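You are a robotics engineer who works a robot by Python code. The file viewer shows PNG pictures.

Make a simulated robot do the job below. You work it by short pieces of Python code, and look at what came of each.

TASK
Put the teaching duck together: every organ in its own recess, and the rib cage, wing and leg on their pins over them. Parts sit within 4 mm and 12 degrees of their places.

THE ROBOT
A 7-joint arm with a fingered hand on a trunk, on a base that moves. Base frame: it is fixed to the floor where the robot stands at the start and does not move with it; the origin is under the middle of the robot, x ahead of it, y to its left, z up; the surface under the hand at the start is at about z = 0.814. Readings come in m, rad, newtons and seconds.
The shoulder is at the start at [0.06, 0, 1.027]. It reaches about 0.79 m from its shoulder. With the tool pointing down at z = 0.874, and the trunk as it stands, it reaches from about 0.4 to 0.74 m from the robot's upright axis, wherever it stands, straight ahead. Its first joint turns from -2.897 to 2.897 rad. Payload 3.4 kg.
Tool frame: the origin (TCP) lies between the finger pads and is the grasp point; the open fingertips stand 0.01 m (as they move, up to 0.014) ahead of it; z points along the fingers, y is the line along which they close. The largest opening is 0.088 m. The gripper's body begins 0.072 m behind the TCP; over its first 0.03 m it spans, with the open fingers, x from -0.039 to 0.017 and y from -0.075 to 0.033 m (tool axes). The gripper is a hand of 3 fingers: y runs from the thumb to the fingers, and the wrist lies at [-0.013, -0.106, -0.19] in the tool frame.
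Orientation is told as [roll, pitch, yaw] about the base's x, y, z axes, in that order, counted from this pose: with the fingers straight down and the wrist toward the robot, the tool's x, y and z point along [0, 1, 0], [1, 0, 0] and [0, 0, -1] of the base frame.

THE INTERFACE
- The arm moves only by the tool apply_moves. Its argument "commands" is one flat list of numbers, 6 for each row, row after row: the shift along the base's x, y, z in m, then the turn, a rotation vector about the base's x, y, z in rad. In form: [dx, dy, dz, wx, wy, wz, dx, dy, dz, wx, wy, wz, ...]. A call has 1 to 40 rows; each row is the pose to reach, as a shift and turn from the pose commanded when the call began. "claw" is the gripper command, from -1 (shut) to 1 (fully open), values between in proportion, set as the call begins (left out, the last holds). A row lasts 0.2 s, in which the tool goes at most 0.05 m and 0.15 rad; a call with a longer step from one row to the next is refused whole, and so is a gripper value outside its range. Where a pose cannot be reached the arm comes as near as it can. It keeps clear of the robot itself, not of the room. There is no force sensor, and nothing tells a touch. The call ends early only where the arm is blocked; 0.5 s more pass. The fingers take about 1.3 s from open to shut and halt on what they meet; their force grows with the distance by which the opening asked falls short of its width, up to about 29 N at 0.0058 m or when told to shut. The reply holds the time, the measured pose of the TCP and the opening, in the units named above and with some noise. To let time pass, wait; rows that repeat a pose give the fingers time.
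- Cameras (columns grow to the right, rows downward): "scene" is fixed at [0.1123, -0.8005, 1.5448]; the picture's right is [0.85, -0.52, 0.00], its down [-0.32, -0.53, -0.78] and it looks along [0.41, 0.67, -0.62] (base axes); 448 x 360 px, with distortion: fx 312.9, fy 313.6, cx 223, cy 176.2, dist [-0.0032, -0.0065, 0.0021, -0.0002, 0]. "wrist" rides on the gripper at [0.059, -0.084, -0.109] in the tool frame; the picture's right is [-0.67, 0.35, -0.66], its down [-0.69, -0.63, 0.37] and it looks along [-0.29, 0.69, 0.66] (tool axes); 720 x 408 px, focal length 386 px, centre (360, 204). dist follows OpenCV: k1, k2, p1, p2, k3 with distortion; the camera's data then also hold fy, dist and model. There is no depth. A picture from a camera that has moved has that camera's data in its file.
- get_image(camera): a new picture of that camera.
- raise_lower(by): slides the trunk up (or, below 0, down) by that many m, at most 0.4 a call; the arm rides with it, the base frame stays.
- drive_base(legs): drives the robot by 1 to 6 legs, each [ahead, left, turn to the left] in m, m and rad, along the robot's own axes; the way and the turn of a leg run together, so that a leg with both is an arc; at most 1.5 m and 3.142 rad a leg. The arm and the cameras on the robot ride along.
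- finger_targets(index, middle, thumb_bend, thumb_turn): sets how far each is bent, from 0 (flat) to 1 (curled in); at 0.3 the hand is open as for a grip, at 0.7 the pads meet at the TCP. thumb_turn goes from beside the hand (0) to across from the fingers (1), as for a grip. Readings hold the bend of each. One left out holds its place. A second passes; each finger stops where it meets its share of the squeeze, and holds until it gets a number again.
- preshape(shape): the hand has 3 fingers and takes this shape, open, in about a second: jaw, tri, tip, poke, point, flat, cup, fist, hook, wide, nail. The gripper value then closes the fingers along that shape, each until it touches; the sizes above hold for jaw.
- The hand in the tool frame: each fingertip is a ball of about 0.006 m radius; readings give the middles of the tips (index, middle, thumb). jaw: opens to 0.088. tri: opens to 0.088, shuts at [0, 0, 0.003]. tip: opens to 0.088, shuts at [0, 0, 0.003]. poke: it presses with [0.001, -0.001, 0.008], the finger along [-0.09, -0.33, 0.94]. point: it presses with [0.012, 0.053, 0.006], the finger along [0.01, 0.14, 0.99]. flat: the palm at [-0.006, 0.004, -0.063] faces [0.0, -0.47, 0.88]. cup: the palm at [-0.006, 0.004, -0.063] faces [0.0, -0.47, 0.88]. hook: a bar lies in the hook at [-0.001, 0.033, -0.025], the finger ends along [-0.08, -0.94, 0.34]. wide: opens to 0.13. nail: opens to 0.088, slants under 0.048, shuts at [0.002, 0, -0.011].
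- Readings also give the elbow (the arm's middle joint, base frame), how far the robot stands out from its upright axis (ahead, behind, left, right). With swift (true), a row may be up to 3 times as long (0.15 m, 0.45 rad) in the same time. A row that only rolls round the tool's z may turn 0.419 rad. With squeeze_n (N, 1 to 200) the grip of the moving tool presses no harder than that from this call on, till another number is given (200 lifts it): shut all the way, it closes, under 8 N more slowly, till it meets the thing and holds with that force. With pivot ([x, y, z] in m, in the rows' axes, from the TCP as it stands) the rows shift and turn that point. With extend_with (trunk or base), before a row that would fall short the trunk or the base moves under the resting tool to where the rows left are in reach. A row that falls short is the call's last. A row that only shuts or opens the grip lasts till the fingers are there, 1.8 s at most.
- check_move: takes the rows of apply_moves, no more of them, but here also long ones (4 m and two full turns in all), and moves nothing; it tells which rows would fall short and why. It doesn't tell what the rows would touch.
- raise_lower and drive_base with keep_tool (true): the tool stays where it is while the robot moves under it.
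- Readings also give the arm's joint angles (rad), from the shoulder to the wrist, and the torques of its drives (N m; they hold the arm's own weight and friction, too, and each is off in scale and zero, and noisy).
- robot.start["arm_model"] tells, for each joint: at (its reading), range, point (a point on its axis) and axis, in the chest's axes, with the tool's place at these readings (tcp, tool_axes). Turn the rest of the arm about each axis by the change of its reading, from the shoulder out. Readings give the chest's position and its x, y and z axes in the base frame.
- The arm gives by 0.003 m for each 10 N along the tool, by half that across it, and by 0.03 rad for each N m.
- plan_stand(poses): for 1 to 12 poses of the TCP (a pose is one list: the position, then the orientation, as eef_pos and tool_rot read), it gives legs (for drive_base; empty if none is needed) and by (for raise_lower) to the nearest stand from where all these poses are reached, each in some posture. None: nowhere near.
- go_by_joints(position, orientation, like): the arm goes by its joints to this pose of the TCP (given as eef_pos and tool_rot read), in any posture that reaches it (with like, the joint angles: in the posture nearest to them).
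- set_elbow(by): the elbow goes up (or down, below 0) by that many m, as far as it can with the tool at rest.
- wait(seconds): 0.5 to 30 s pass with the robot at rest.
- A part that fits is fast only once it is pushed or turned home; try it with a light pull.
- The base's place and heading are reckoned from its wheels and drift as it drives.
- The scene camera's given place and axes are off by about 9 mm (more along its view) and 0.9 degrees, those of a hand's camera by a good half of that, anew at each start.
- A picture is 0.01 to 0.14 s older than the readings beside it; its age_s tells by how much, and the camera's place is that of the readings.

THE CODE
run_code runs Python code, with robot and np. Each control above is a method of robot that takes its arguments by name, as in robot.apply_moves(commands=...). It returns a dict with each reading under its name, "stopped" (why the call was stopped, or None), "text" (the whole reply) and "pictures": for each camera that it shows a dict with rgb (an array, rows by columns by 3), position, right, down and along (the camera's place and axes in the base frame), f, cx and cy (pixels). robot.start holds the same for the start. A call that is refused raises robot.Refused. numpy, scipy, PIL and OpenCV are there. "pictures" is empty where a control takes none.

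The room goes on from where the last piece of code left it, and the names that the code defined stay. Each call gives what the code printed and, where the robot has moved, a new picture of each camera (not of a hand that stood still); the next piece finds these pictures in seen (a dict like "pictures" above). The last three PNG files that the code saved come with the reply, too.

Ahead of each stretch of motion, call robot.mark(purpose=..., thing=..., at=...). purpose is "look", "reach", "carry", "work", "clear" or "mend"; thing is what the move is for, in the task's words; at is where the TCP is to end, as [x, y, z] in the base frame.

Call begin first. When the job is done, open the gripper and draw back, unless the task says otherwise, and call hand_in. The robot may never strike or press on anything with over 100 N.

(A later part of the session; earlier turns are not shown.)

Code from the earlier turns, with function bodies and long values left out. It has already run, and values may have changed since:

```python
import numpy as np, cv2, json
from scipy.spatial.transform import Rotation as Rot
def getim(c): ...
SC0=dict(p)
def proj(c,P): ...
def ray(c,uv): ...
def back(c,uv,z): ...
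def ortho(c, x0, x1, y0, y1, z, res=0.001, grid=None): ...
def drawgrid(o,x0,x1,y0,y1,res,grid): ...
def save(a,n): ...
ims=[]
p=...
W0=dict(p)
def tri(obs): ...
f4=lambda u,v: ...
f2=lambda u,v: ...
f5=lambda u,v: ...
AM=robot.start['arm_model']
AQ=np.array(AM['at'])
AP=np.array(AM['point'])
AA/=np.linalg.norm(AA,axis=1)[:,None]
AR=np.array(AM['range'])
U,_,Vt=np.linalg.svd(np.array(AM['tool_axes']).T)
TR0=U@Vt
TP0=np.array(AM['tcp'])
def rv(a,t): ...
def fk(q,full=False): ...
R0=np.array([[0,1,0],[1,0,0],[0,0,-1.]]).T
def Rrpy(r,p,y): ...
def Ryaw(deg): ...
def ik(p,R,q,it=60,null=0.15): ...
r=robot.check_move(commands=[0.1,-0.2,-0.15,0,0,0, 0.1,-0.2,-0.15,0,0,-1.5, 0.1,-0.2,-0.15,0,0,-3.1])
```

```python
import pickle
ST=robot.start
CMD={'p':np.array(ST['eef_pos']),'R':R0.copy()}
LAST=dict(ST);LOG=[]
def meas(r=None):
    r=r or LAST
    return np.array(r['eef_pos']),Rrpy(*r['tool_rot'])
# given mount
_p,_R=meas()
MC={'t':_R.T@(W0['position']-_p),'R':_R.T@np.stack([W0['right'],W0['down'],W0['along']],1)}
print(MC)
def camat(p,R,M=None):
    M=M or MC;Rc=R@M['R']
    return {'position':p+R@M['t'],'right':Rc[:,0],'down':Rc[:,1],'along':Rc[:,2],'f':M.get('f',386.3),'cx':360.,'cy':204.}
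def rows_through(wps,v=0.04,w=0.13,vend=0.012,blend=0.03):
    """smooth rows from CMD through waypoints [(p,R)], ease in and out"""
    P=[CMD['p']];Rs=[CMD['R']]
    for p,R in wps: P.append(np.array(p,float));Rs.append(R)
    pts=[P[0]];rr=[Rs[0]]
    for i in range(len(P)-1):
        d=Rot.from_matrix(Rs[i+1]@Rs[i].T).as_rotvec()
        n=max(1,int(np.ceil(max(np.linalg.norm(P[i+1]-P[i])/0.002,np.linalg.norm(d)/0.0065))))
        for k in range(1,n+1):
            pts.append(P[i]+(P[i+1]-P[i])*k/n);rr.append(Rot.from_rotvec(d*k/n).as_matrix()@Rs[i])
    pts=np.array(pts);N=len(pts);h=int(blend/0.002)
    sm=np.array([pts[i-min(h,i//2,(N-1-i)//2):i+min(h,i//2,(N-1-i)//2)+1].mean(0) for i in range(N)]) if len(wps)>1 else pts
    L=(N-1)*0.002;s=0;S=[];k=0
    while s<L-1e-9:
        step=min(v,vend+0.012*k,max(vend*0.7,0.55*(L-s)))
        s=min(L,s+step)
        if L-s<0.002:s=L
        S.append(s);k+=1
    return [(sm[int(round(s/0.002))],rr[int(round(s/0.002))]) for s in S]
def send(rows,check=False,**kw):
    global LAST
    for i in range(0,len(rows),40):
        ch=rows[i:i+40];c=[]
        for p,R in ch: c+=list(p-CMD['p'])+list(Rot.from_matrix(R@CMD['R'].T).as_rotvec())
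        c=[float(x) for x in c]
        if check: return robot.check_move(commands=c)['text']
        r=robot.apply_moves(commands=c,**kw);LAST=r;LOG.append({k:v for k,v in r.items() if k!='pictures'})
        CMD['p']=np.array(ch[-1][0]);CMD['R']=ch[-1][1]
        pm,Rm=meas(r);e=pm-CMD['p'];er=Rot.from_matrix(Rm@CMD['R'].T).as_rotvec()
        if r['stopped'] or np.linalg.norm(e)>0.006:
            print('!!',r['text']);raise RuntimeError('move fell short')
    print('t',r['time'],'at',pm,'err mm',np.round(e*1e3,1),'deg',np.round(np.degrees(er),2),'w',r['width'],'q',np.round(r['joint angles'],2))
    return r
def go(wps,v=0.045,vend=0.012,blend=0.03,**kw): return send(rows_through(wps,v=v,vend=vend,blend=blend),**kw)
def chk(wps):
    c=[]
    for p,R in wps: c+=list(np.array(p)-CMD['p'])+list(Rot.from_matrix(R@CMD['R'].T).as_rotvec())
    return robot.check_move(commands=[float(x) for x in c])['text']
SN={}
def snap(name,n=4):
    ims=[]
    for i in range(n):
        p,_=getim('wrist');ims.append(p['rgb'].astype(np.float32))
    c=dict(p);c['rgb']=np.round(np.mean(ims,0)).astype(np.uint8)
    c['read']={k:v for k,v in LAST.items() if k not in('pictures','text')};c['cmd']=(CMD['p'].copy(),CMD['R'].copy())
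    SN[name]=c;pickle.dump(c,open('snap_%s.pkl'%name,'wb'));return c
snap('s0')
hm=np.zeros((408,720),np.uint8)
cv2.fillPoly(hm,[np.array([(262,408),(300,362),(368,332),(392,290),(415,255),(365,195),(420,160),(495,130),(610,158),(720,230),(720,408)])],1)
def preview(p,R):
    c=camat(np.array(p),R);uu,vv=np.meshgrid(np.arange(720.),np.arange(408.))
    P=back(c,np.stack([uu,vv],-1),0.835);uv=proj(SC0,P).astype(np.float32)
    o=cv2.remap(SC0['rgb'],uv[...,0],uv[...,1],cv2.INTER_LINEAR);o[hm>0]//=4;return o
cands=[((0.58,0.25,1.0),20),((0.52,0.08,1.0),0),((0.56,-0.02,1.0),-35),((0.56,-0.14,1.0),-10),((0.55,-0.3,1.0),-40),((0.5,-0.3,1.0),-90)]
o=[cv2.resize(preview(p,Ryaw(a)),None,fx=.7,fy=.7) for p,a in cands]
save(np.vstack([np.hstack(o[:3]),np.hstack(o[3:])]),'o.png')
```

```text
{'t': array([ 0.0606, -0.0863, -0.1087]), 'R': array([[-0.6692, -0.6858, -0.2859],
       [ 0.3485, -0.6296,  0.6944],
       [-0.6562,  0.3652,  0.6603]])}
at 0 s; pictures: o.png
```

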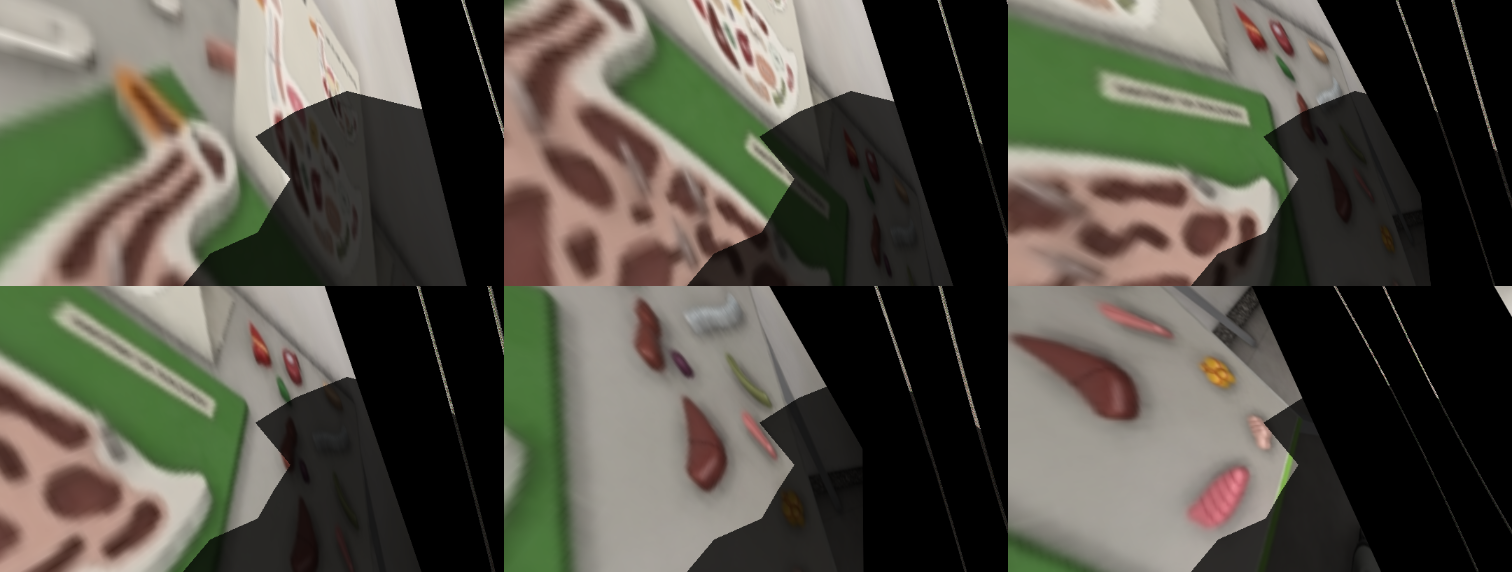

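```python
cands=[((0.46,0.17,1.02),-10),((0.45,0.08,1.01),-35),((0.46,-0.03,1.01),-50),((0.47,-0.13,1.0),-10),((0.47,-0.13,1.0),30),((0.5,-0.3,1.0),-40)]
o=[cv2.resize(preview(p,Ryaw(a)),None,fx=.7,fy=.7) for p,a in cands]
save(np.vstack([np.hstack(o[:3]),np.hstack(o[3:])]),'o.png')
```

```text
at 0 s; pictures: o.png
```

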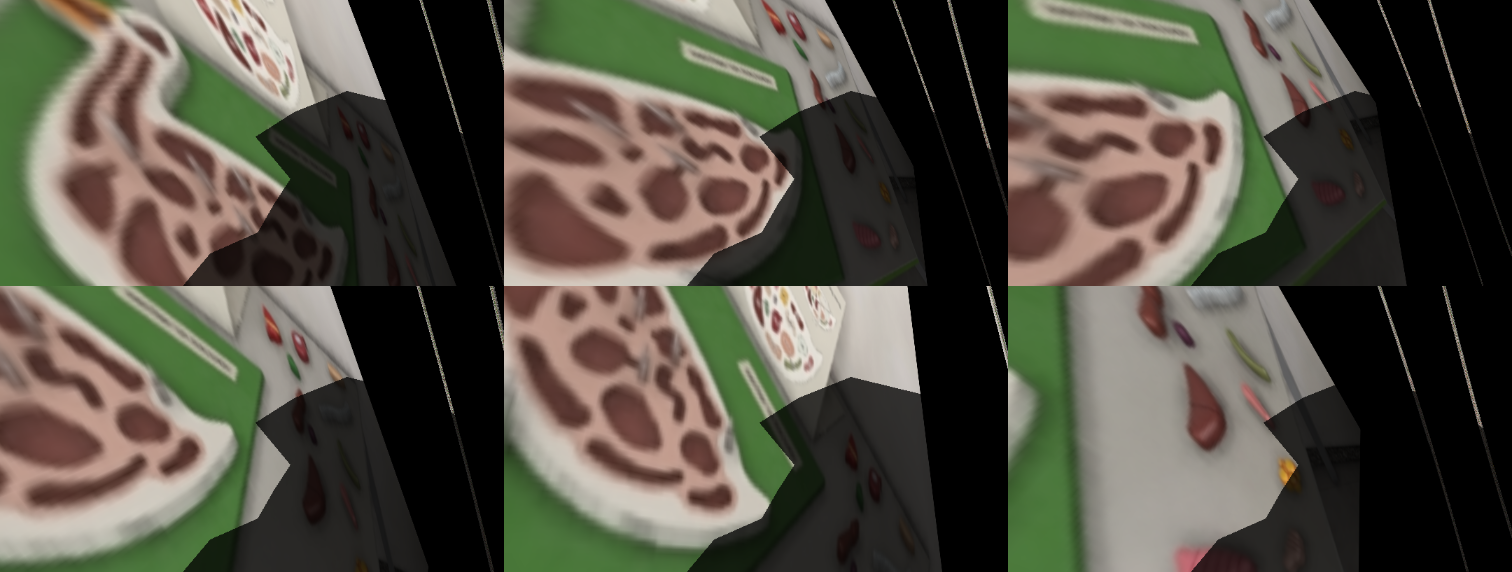

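```python
robot.mark(purpose='look',thing='the duck and its recesses, on the way to the organs',at=[0.47,-0.09,1.0])
for n,(p,a) in zip(('s1','s2','s3'),[((0.48,0.15,1.01),18),((0.47,0.03,1.005),-3),((0.47,-0.09,1.0),-32)]):
    r=go([(p,Ryaw(a))]);snap(n)
print(r['text'])
save(np.vstack([SN[n]['rgb'] for n in ('s1','s2')]),'o.png')
for n in SN:
    c=SN[n];p,R=meas(c['read']);print(n,R.T@(c['position']-p),np.round(np.degrees(Rot.from_matrix((R@MC['R']).T@np.stack([c['right'],c['down'],c['along']],1)).as_rotvec()),3),c['read']['robot x, y, heading'],c['read']['chest position'])
```

```text
t 1.8 at [0.4791 0.1496 1.0099] err mm [-0.9 -0.4 -0.1] deg [-0.24 -0.2  -0.18] w 0.0876 q [-0.65  0.02 -0.34  1.94  0.01  0.53 -0.  ]
t 3.5 at [0.4685 0.0295 1.0052] err mm [-1.5 -0.5  0.2] deg [ 0.17 -0.07  0.02] w 0.0876 q [-0.49 -0.12 -0.4   2.1  -0.26  0.52  0.32]
t 5.4 at [ 0.4702 -0.0882  0.9998] err mm [ 0.2  1.8 -0.2] deg [ 0.14  0.12 -0.09] w 0.0876 q [-0.3  -0.06 -0.42  2.06 -0.5   0.6   0.76]
time: 5.4
eef_pos: [0.4702, -0.0882, 0.9998]
tool_rot: [0.001, 0.003, -0.56]
width: 0.0876
shape: jaw
bend: [0.3, 0.3, 0.3, 0.97]
fingertips: [[0.0051, 0.0495, 0.0024], [-0.0093, 0.0505, 0.0029], [-0.0001, -0.0504, 0.0011]]
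joint angles: [-0.295, -0.059, -0.424, 2.056, -0.499, 0.595, 0.761]
joint torques: [0.06, -4.91, -0.3, -6.58, -0.13, -0.28, -0.01]
elbow: [0.0821, -0.0084, 1.287]
joints allow a turn about the tool's z of: [2.269, -0.175]
trunk travel left (down, up): [-0.5, 0.09]
robot x, y, heading: [-0.001, -0.0021, -0.001]
stands out: [0.523, 0.245, 0.238, 0.236]
chest position: [-0.0003, 0.0005, 1.0266]
chest axes: [[1.0, 0.0, 0.0004], [0.0, 1.0, -0.0005], [-0.0004, 0.0005, 1.0]]
s0 [ 0.0606 -0.0863 -0.1087] [ 0.  0. -0.] [-0.001, -0.0021, -0.001] [-0.0004, 0.0008, 1.0266]
s1 [ 0.05906844 -0.08460647 -0.10996615] [ 0.041 -0.057 -0.117] [-0.001, -0.0021, -0.001] [-0.0003, 0.0007, 1.0266]
s2 [ 0.0611206  -0.08616904 -0.10750335] [0.034 0.015 0.168] [-0.001, -0.0021, -0.001] [-0.0003, 0.0006, 1.0266]
s3 [ 0.05740027 -0.08534788 -0.10978711] [ 0.165 -0.031 -0.024] [-0.001, -0.0021, -0.001] [-0.0003, 0.0005, 1.0266]
at 5 s; pictures: scene, wrist, o.png
```

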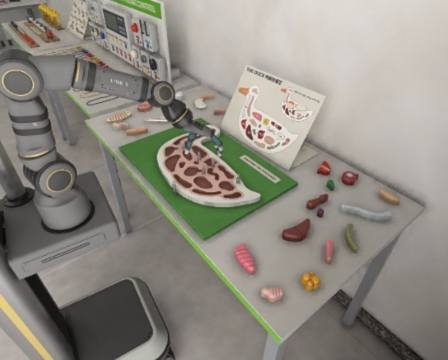

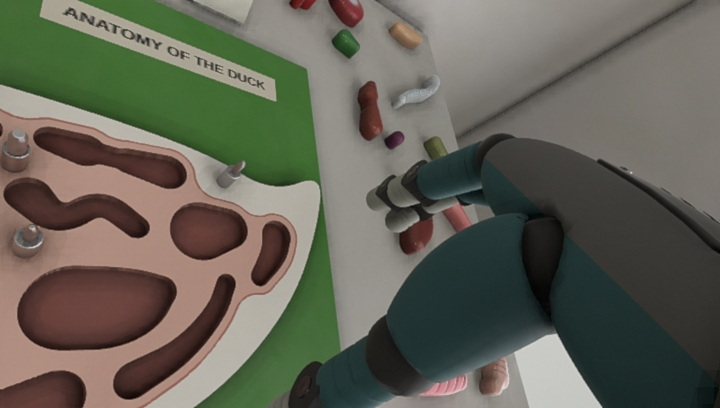

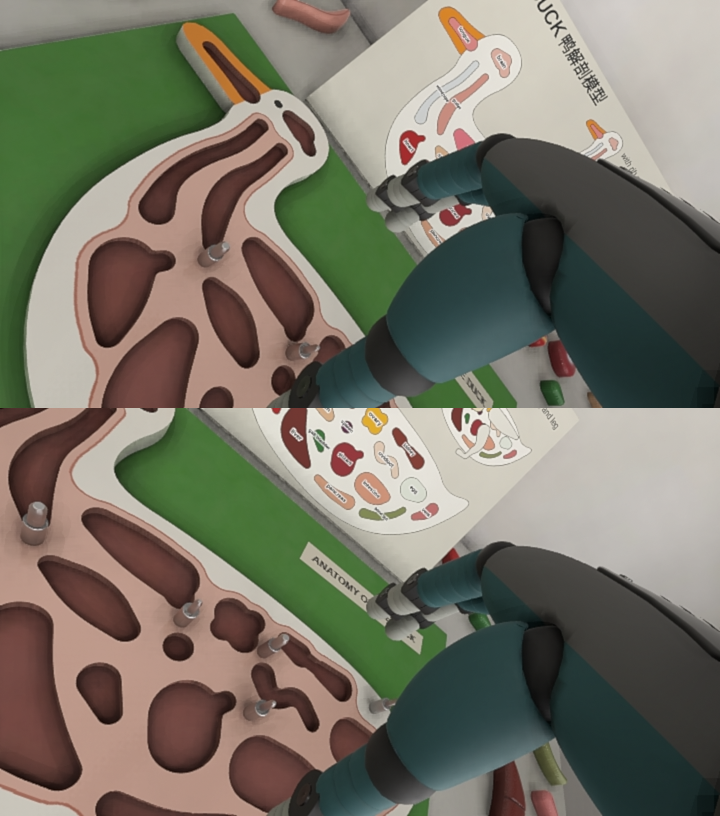

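```python
from skimage import measure
```

```text
Traceback (most recent call last):
  File "code10", line 1, in <module>
    from skimage import measure
ModuleNotFoundError: No module named 'skimage'
at 5 s; pictures: none, as the robot has not moved
```

```python
os_=[]
for n in ('s0','s1','s2','s3'):
    c=dict(SN[n]);c['rgb']=c['rgb'].copy();c['rgb'][hm>0]=0
    os_.append(ortho(c,0.37,0.77,-0.2,0.44,0.84,0.0008,0.05))
save(np.vstack([np.hstack(os_[:2]),np.hstack(os_[2:])]),'o.png')
c=SN['s2']['rgb'];print([c[v,u] for u,v in [(120,260),(180,320),(90,165),(150,110),(300,255),(180,300),(20,300),(170,285)]])
```

```text
[array([190, 154, 140], dtype=uint8), array([115,  73,  67], dtype=uint8), array([91, 63, 57], dtype=uint8), array([198, 192, 183], dtype=uint8), array([70, 43, 39], dtype=uint8), array([114,  72,  66], dtype=uint8), array([115,  72,  66], dtype=uint8), array([89, 57, 52], dtype=uint8)]
at 5 s; pictures: o.png
```

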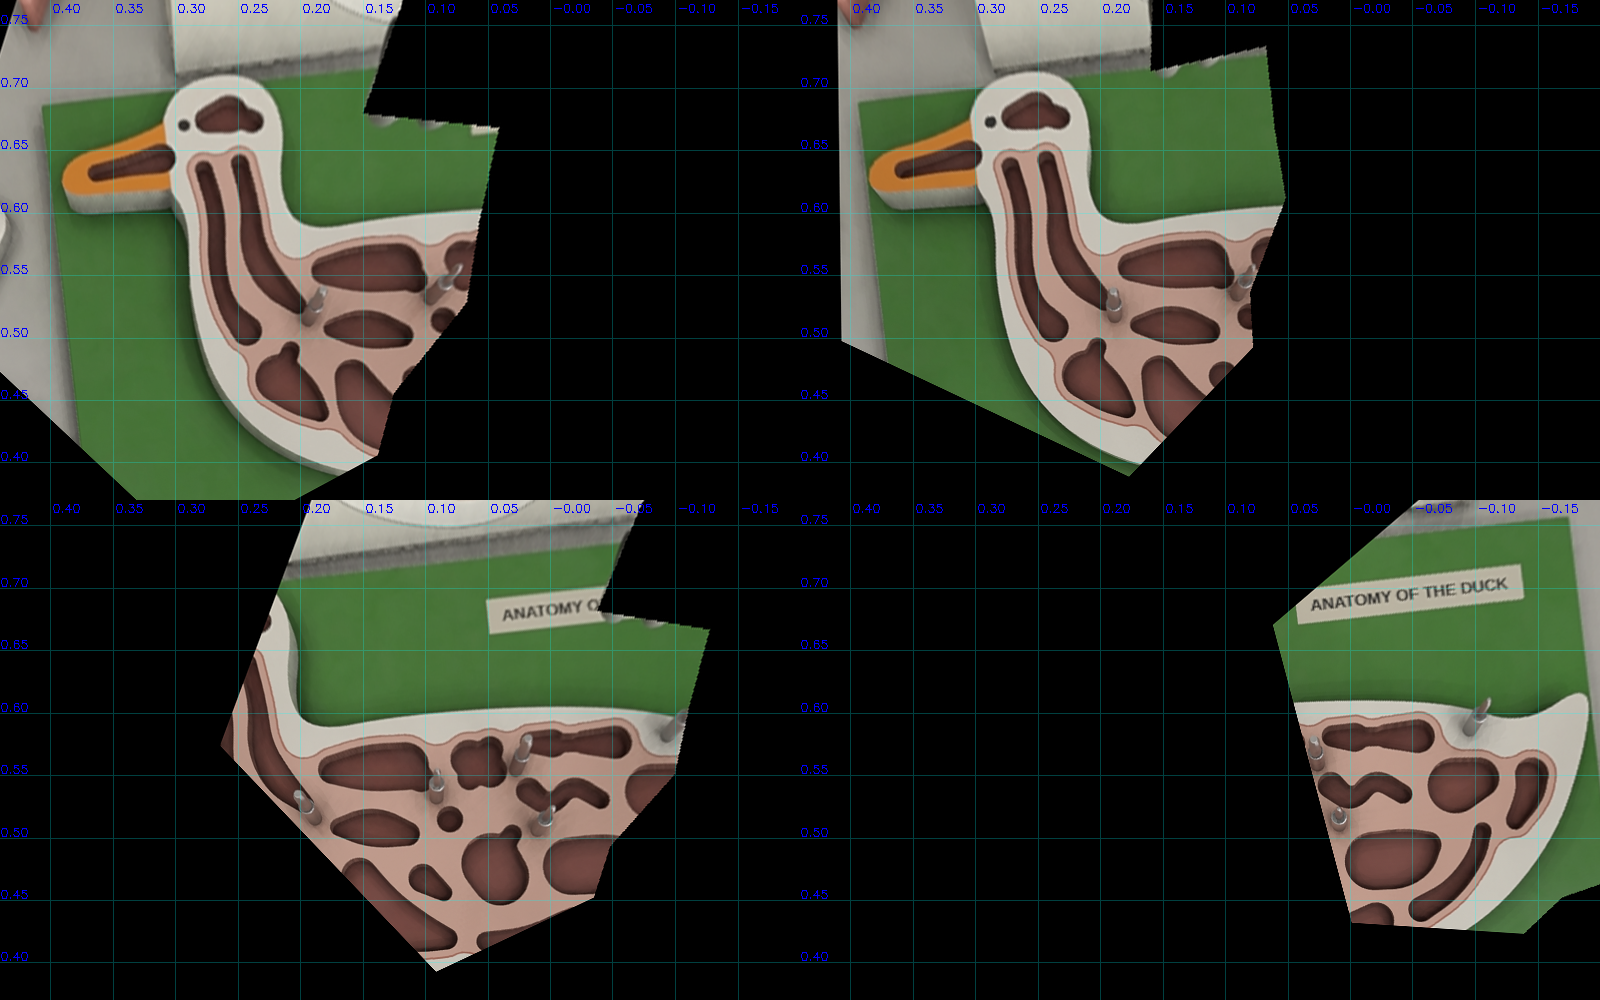

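```python
from scipy import ndimage as ndi
from scipy.spatial import cKDTree
from scipy.optimize import least_squares
def samp(im,uv):
    uv=np.asarray(uv);sh=uv.shape[:-1];q=uv.reshape(-1,2)
    if im.ndim==2: return ndi.map_coordinates(im.astype(np.float32),[q[:,1],q[:,0]],order=1,mode='nearest').reshape(sh)
    return np.stack([samp(im[...,k],uv) for k in range(im.shape[2])],-1)
def edges(g,sig=0.8,th=8):
    gx=ndi.gaussian_filter(g,sig,order=(0,1));gy=ndi.gaussian_filter(g,sig,order=(1,0));m=np.hypot(gx,gy)
    v,u=np.nonzero(m>th);n=np.stack([gx[v,u],gy[v,u]],1)/m[v,u,None];p=np.stack([u,v],1).astype(float)
    a=samp(m,p-n);b=m[v,u];c=samp(m,p+n);k=(b>a)&(b>=c)
    off=0.5*(a-c)[k]/(a-2*b+c)[k]
    return p[k]+n[k]*off[:,None],n[k],b[k]
def rims(c,mask=None,d=2.5):
    im=c['rgb'].astype(np.float32);p,n,m=edges(im[...,0],th=10)
    i=samp(im,p-d*n);o=samp(im,p+d*n)
    k=(i[:,0]<125)&(i[:,0]>1.3*i[:,1])&(i[:,0]<1.85*i[:,1])&(i[:,0]>45)&(o[:,0]>140)&(o[:,0]>o[:,1])
    H,W=im.shape[:2];k&=(p[:,0]>3)&(p[:,0]<W-4)&(p[:,1]>3)&(p[:,1]<H-4)
    if mask is not None:k&=samp(mask,p)<0.01
    return p[k],n[k]
MN={'t':np.array([0.059,-0.0845,-0.109]),'R':MC['R']}
Rs=[];
for n in SN:
    c=SN[n];p,R=meas(c['read']);Rs.append(R.T@np.stack([c['right'],c['down'],c['along']],1))
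MN['R']=Rot.from_matrix(Rs).mean().as_matrix()
def toolpose(c):
    p,R=meas(c['read']);Rc=Rot.from_matrix(np.stack([c['right'],c['down'],c['along']],1)@MN['R'].T).as_matrix()
    Rm=Rot.from_matrix([R,Rc]).mean().as_matrix();pc=c['position']-Rc@MN['t']
    return (p+pc+c['cmd'][0])/3,Rm
def mount(x): return {'t':MN['t']+x[:3],'R':Rot.from_rotvec(x[3:6]).as_matrix()@MN['R']}
def vcam(c,M,d=np.zeros(6)):
    p,R=toolpose(c) if 'tp' not in c else c['tp']
    o=camat(p+d[:3],Rot.from_rotvec(d[3:]).as_matrix()@R,M);o['rgb']=c['rgb'];return o
def scam(d):
    R=Rot.from_rotvec(d[3:]).as_matrix();o=dict(SC0);o['position']=SC0['position']+d[:3]
    for k in('right','down','along'):o[k]=R@SC0[k]
    return o
for n in SN: SN[n]['tp']=toolpose(SN[n])
# fingertips, zoomed
z=8;x0,y0=355,165
avg=np.mean([SN[n]['rgb'] for n in SN],0).astype(np.uint8)
big=[cv2.resize(SN[n]['rgb'][y0:y0+80,x0:x0+90],None,fx=z,fy=z,interpolation=cv2.INTER_CUBIC) for n in('s0','s2')]
ct=camat(np.zeros(3),np.eye(3),MN)
for t in LAST['fingertips']:
    uv=proj(ct,np.array(t));rr=386.3*0.006/np.linalg.norm(np.array(t)-MN['t']);print(uv,rr)
    for b in big: cv2.circle(b,(int((uv[0]-x0+.5)*z),int((uv[1]-y0+.5)*z)),int(rr*z),(255,255,0),1)
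save(np.hstack(big),'c.png')
o=[]
for n in ('s0','s1','s2','s3'):
    p,nn=rims(SN[n],hm);im=SN[n]['rgb'].copy()
    for q in p: im[int(round(q[1])),int(round(q[0]))]=(0,255,255)
    o.append(im[:,:420])
save(np.vstack([np.hstack(o[:2]),np.hstack(o[2:])]),'o.png')
```

```text
[380.63258805 190.14399929] 12.706967579049895
[400.00744537 209.99365902] 12.316967537099783
[289.13403247 406.61811469] 17.894132640435306
at 5 s; pictures: c.png, o.png
```

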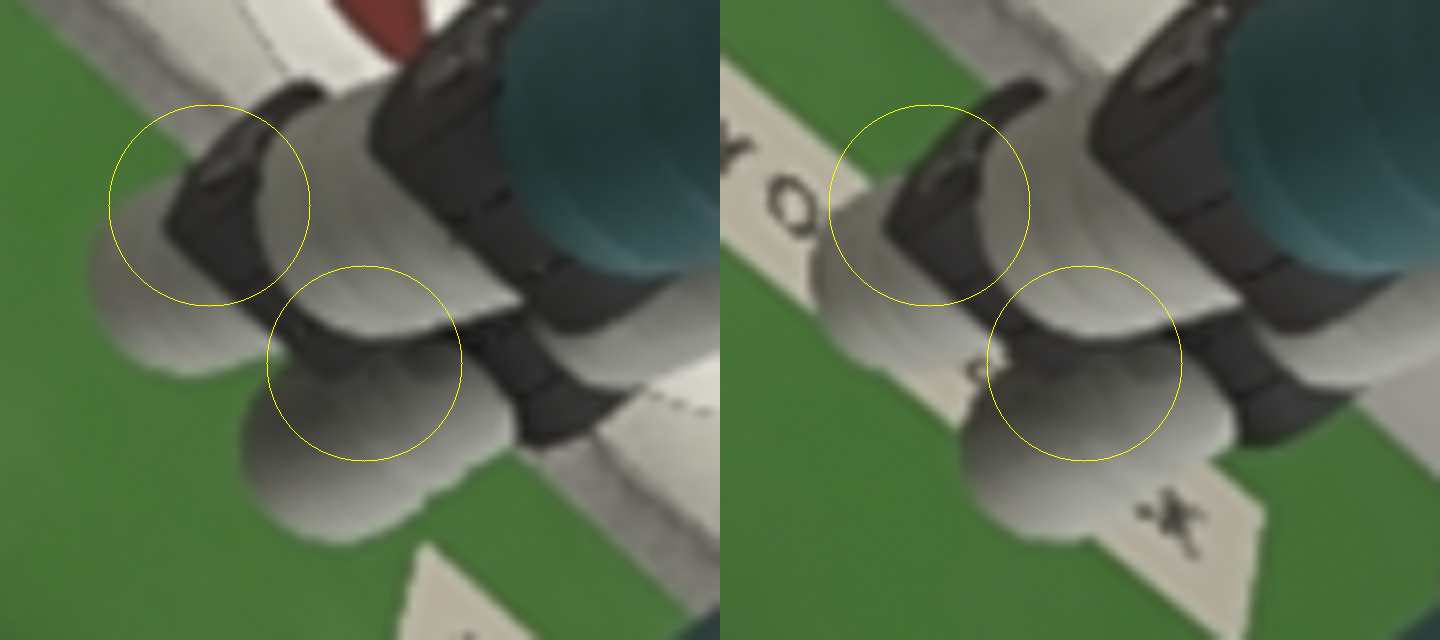

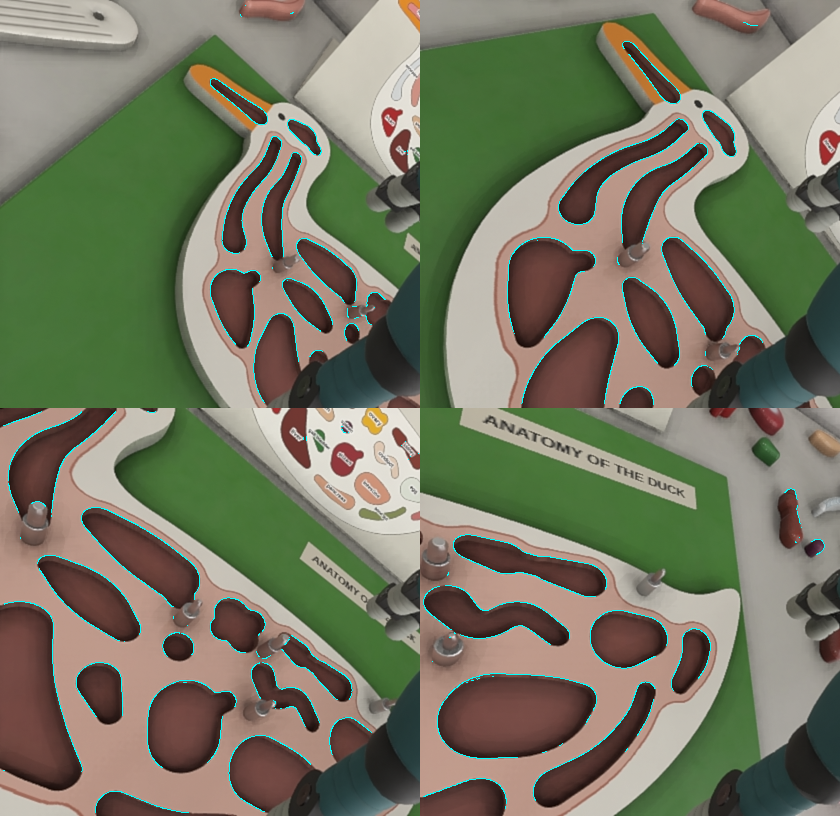

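```python
TIPS=[(np.array([0.0051,0.0495,0.0024]),(378.25,198.9)),(np.array([-0.0093,0.0505,0.0029]),(397.0,220.1))]
def induck(P): return (P[:,0]>0.38)&(P[:,0]<0.705)&(P[:,1]>-0.17)&(P[:,1]<0.39)&((P[:,0]<0.61)|(P[:,1]>0.2))
ED={}
def addview(n,mask=hm):
    c=SN[n];p,nn=rims(c,mask);k=induck(back(vcam(c,MN),p,0.84));ED[n]=(p[k],nn[k])
for n in ('s0','s1','s2','s3'):addview(n)
def planepts(c,e,z):
    p,n=e;P=back(c,p,z)[:,:2];T=back(c,p+0.3*np.stack([-n[:,1],n[:,0]],1),z)[:,:2]-P
    T/=np.linalg.norm(T,axis=1)[:,None];return P,np.stack([-T[:,1],T[:,0]],1)
def BA(names,x0=None,tips=True,sched=(0.008,0.005,0.003,0.002,0.0015,0.001),tipw=1.5):
    nv=len(names);x=np.zeros(8+6*nv) if x0 is None else x0.copy()
    def cams(x):
        M=mount(x);M['f']=386.3+x[7]*1000
        return M,[vcam(SN[n],M,x[8+6*i:14+6*i]) for i,n in enumerate(names)]
    for th in sched:
        M,cs=cams(x);pp=[planepts(c,ED[n],0.84+x[6]) for c,n in zip(cs,names)];pairs=[]
        for i in range(nv):
            tr=cKDTree(np.c_[pp[i][0],pp[i][1]*th*1.5])
            for j in range(i+1,nv):
                d,k=tr.query(np.c_[pp[j][0],pp[j][1]*th*1.5]);ok=np.nonzero(d<th)[0][::2]
                if len(ok)>20:pairs.append((i,j,k[ok],ok,pp[i][1][k[ok]]))
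        def res(x,sp=False):
            M,cs=cams(x);P=[back(c,ED[n][0],0.84+x[6])[:,:2] for c,n in zip(cs,names)]
            r=np.concatenate([((P[i][a]-P[j][b])*nn).sum(1) for i,j,a,b,nn in pairs])
            if sp:return r
            s=th/3;r=r/np.sqrt(np.sqrt(1+(r/s)**2))/0.0006
            pr=[x[:3]/0.004,x[3:6]/0.007,[x[6]/0.02,x[7]/0.0005],(x[8:].reshape(-1,6)/np.array([.0005]*3+[.0013]*3)).ravel()]
            if tips:
                ct=camat(np.zeros(3),np.eye(3),M);pr+=[(proj(ct,t)-uv)/tipw for t,uv in TIPS]
            return np.concatenate([r]+pr)
        so=least_squares(res,x,x_scale=0.001,max_nfev=8);x=so.x
    cov=np.linalg.inv(so.jac.T@so.jac);r=res(x,True)
    print('rms mm',r.std()*1e3,len(r),'\nmount',np.round(x[:3]*1e3,1),np.round(np.degrees(x[3:6]),2),'z',0.84+x[6],'df',x[7]*1e3,'\nsd',np.round(np.sqrt(np.diag(cov))[:8]*1e3,2))
    M,cs=cams(x);ct=camat(np.zeros(3),np.eye(3),M);print('tips',[np.round(proj(ct,t)-uv,1) for t,uv in TIPS])
    return x,M,dict(zip(names,cs))
nm=['s0','s1','s2','s3']
x1,M1,C1=BA(nm,tips=False)
x2,M2,C2=BA(nm,x1)
print(np.round(x2[8:].reshape(-1,6)*1e3,1))
```

```text
rms mm 0.14822662342865098 2897 
mount [ 0.1  3.6 -0.2] [-0.2  -0.11 -0.13] z 0.8327338980320657 df -0.0952190226536046 
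sd [1.11 1.15 3.92 1.67 1.25 2.93 4.02 0.43]
tips [array([-1.1, -2.5]), array([-0.2, -3.7])]
rms mm 0.14875082492297512 2898 
mount [ 1.1  4.  -0.7] [-0.19 -0.12 -0.23] z 0.8329224116559332 df -0.12165516681789325 
sd [0.58 1.07 1.05 1.65 1.24 2.44 1.56 0.43]
tips [array([-0.6,  0.3]), array([ 0.3, -1. ])]
[[-0.2 -0.1 -0.1 -0.6  0.2  0.1]
 [ 0.1 -0.2 -0.3 -0.3  0.2  0. ]
 [ 0.3  0.3  0.3  0.8 -0.7 -0.4]
 [-0.2 -0.   0.   0.1  0.1  0.2]]
at 5 s; pictures: none, as the robot has not moved
```

```python
MT=M2;ZD=0.84+x2[6];CAM=dict(C2)
def mosaic(cs,x0,x1,y0,y1,z,res):
    xs=x1-np.arange(int(round((x1-x0)/res)))*res;ys=y1-np.arange(int(round((y1-y0)/res)))*res
    X,Y=np.meshgrid(xs,ys,indexing='ij');P=np.stack([X,Y,np.full_like(X,z)],-1)
    best=np.zeros(X.shape);out=np.zeros(X.shape+(3,),np.uint8)
    for c in cs:
        uv=proj(c,P).astype(np.float32);d=P-c['position'];dist=np.linalg.norm(d,axis=-1)
        ok=cv2.remap(1-hm,uv[...,0],uv[...,1],cv2.INTER_NEAREST)>0
        w=ok*(-d[...,2]/dist)**3/dist*(d@c['along']>0.01);o=cv2.remap(c['rgb'],uv[...,0],uv[...,1],cv2.INTER_CUBIC,borderMode=cv2.BORDER_REPLICATE)
        k=w>best;out[k]=o[k];best[k]=w[k]
    return out
o=mosaic(CAM.values(),0.38,0.73,-0.2,0.41,ZD,0.0004)
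allp=[planepts(CAM[n],ED[n],ZD) for n in nm]
for P,N in allp:
    for q in P: o[min(int(round((0.73-q[0])/0.0004)),o.shape[0]-1),int(round((0.41-q[1])/0.0004))]=(0,255,0)
save(drawgrid(o,0.38,0.73,-0.2,0.41,0.0004,0.05),'o.png')
def crop(c,u,v,w,h,z):
    return cv2.resize(cv2.getRectSubPix(c['rgb'],(w,h),(u+(w-1)/2,v+(h-1)/2)),None,fx=z,fy=z,interpolation=cv2.INTER_CUBIC)
save(np.vstack([np.hstack([crop(SN['s2'],160,180,140,150,5),crop(SN['s3'],0,120,140,150,5)]),np.hstack([crop(SN['s2'],0,80,70,70,5),crop(SN['s1'],180,220,70,70,5),crop(SN['s3'],200,140,70,70,5),crop(SN['s2'],350,270,70,70,5)])]),'c.png')
```

```text
at 5 s; pictures: o.png, c.png
```

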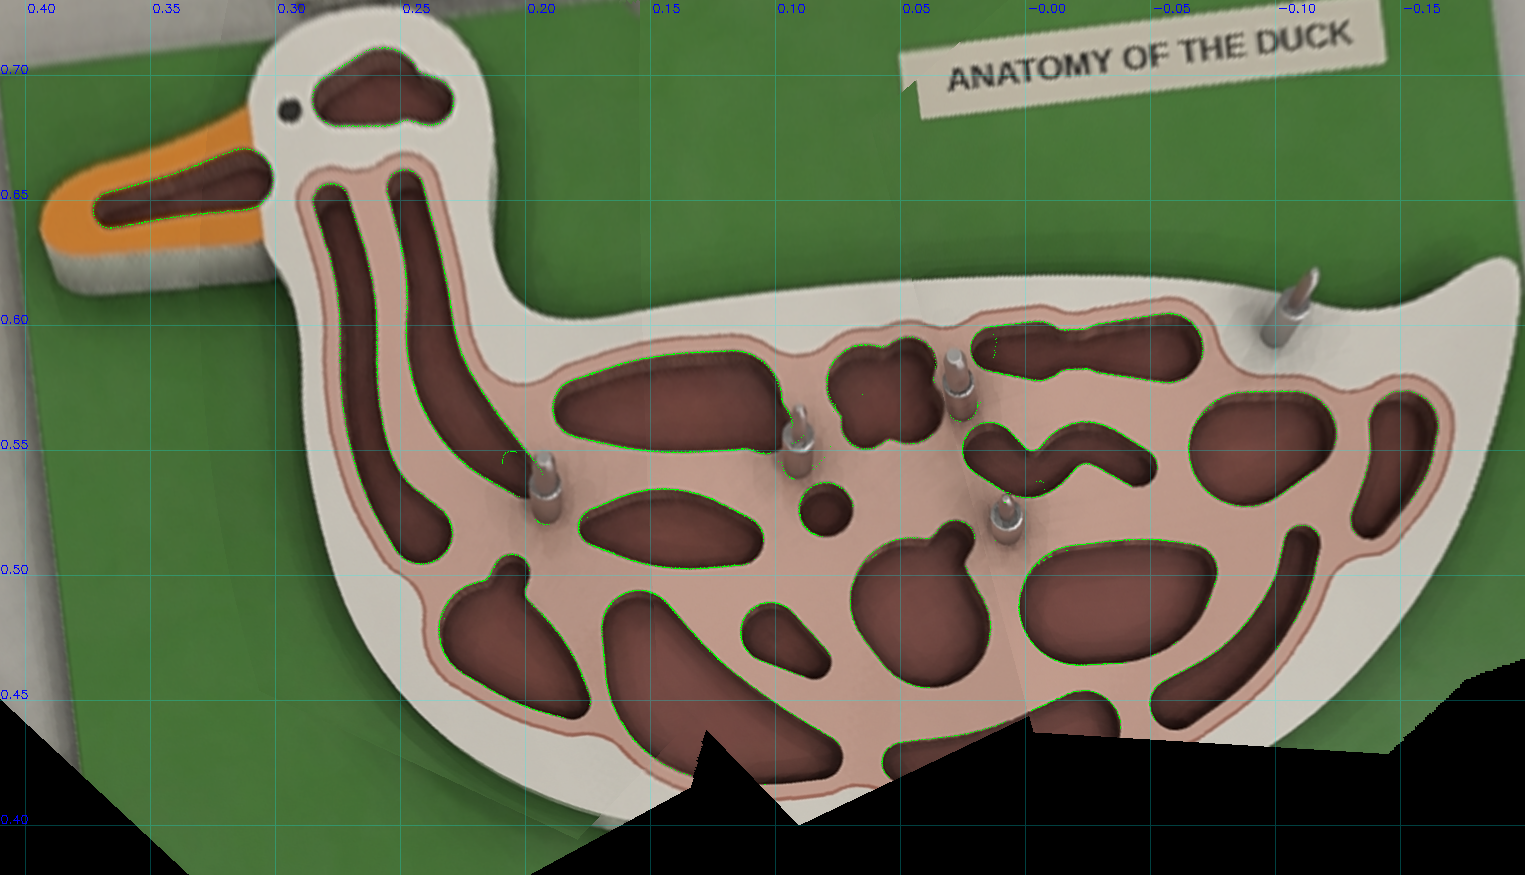

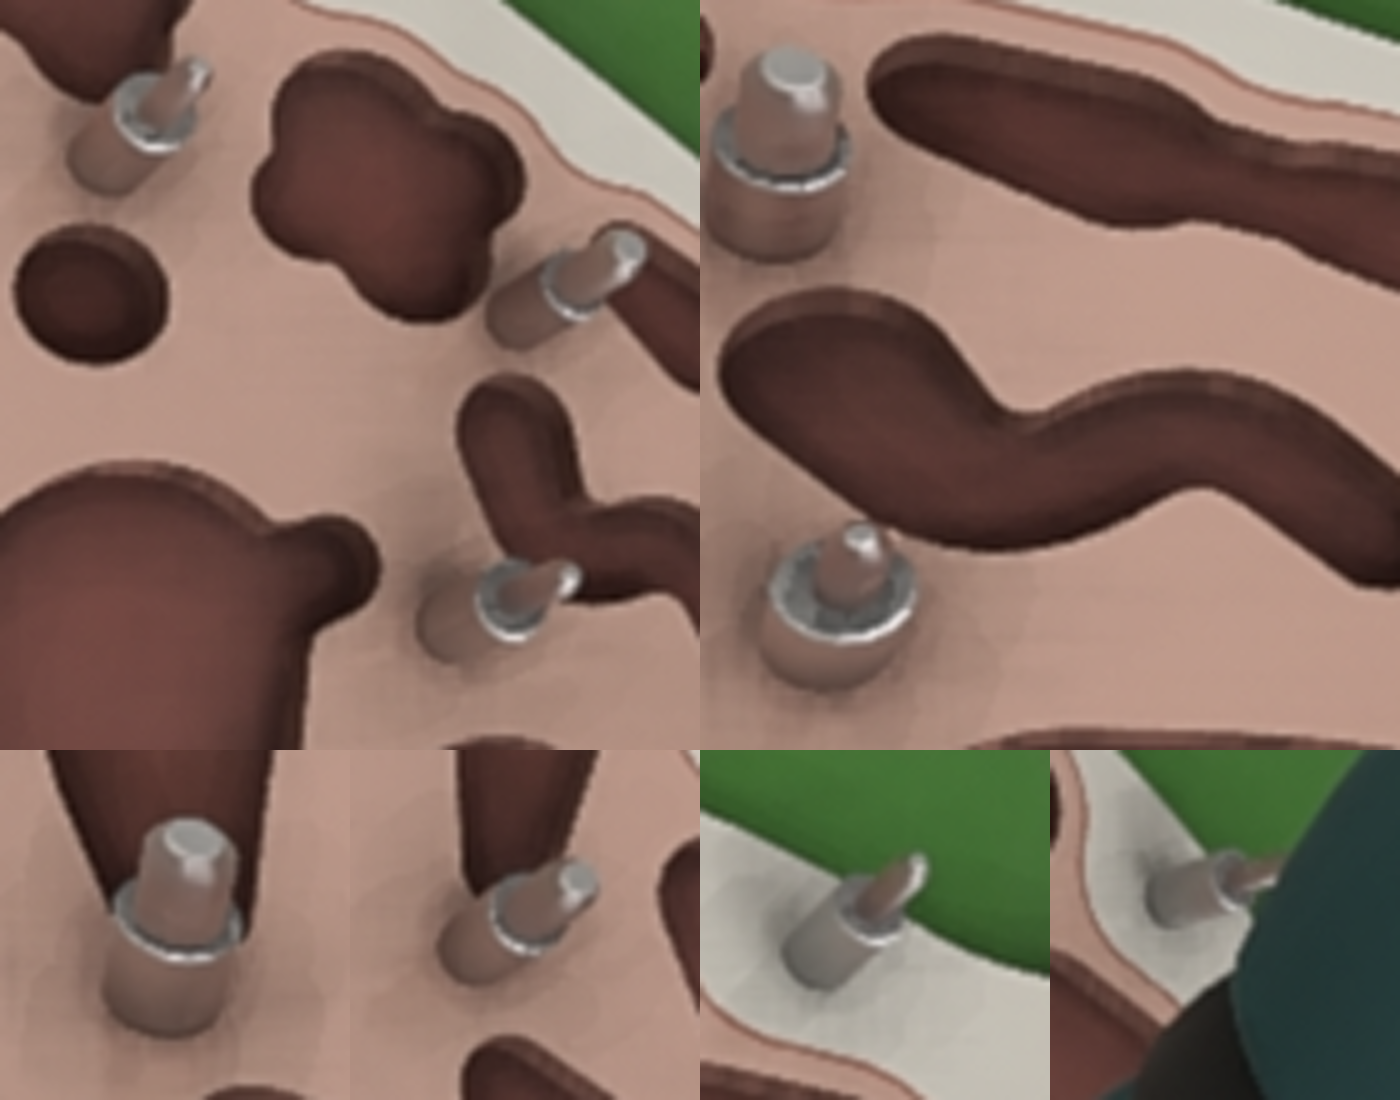

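```python
def cp(u0,v0,z,x,y): return (u0+(x+.5)/z-.5,v0+(y+.5)/z-.5)
c0,c1,c2,c3=[CAM[n] for n in nm]
print('rib thick top',tri([(c2,cp(0,80,5,190,842-750)),(c1,cp(180,220,5,577-350,880-750))]))
print('rib thick shoulder',tri([(c2,cp(0,80,5,178,915-750)),(c1,cp(180,220,5,530-350,915-750))]))
print('wing thick top',tri([(c2,cp(160,180,5,624,249)),(c3,cp(0,120,5,793-700,68))]))
print('wing thick sh',tri([(c2,cp(160,180,5,578,284)),(c3,cp(0,120,5,783-700,148))]))
print('leg thin top',tri([(c2,cp(160,180,5,570,577)),(c3,cp(0,120,5,861-700,536))]))
print('leg thin sh',tri([(c2,cp(160,180,5,514,601)),(c3,cp(0,120,5,844-700,597))]))
print('wing thin sh',tri([(c2,cp(350,270,5,1237-1050,882-750)),(c3,cp(200,140,5,872-700,912-750))]))
print('board corner',tri([(c0,(215,35)),(c1,(232,14))]))
print('label corner',tri([(c2,(311,134)),(c3,(48,-3))]), tri([(c2,(300,153)),(c3,(41,20))]))
# scene camera against the rim map
MP=np.vstack([a for a,b in allp]);MNn=np.vstack([b for a,b in allp])
mos=mosaic(CAM.values(),0.38,0.73,-0.2,0.41,ZD,0.001).astype(np.float32)
val=cv2.erode((mos.sum(2)>0).astype(np.uint8),np.ones((15,15)))>0
duck=cv2.erode(cv2.morphologyEx(((mos[...,0]>mos[...,1]+12)).astype(np.uint8),cv2.MORPH_CLOSE,np.ones((15,15))),np.ones((3,3)))>0
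val&=duck;mb=ndi.gaussian_filter(mos[...,0],(2.5,2.5));ii,jj=np.nonzero(val);ii=ii[::3];jj=jj[::3]
PP=np.c_[0.73-ii*.001,0.41-jj*.001,np.full(len(ii),ZD)];tv=mb[ii,jj];G=SC0['rgb'][...,0].astype(np.float32)
extra=[(back(c1,np.array([232,14.]),0.815),f4(803,472)),(back(c3,np.array([307,68.]),0.815),f4(1192,733))]
def rs(d,G):
    s=samp(G,proj(scam(d[:6]),PP));return np.r_[(s*(1+d[6])+d[7]*100-tv)/60,d[:3]/0.008,d[3:6]/0.012]
d=np.zeros(8)
for sg in (3,2,1,0.01):
    d=least_squares(rs,d,args=(ndi.gaussian_filter(G,sg),),x_scale=0.003,diff_step=None,loss='soft_l1').x
print(np.round(d,4));SCD=d[:6];SC=scam(SCD)
print([np.round(proj(SC,P)-uv,1) for P,uv in extra])
save(ortho(SC,0.22,1.1,-0.65,0.78,0.825,0.0008,0.05),'o.png')
o=ortho(c1,0.53,0.72,0.09,0.39,ZD,0.0003)
save(o,'c.png')
```

```text
rib thick top (array([0.52594412, 0.19145707, 0.86920481]), [array([ 0., -0.]), array([-0.,  0.])])
rib thick shoulder (array([0.5255857 , 0.19103859, 0.85393579]), [array([-0.2,  0.2]), array([ 0.2, -0.1])])
wing thick top (array([0.56848769, 0.02549594, 0.86734442]), [array([ 0.1, -0.3]), array([0.1, 0.4])])
wing thick sh (array([0.5662169 , 0.02509119, 0.85422848]), [array([-0.1,  0.4]), array([-0.1, -0.5])])
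leg thin top (array([0.51757332, 0.0071788 , 0.86967709]), [array([ 0.1, -0.3]), array([0.1, 0.4])])
leg thin sh (array([0.51663366, 0.00726271, 0.85417072]), [array([-0.1,  0.4]), array([-0.1, -0.6])])
wing thin sh (array([ 0.59523551, -0.09966679,  0.85422278]), [array([-0. ,  0.2]), array([-0. , -0.2])])
board corner (array([0.72018724, 0.41656081, 0.81435724]), [array([-0.5,  0.5]), array([ 0.6, -0.4])])
label corner (array([0.71891341, 0.0447906 , 0.82136492]), [array([-1.3,  3.1]), array([-0.8, -5.5])]) (array([0.69459916, 0.04215257, 0.81649477]), [array([-0. ,  0.1]), array([-0. , -0.2])])
[-0.0037  0.0082 -0.0052 -0.0107 -0.0025  0.0017  0.0926 -0.2067]
[array([-1. , -0.2]), array([ 0. , -0.9])]
at 5 s; pictures: o.png, c.png
```

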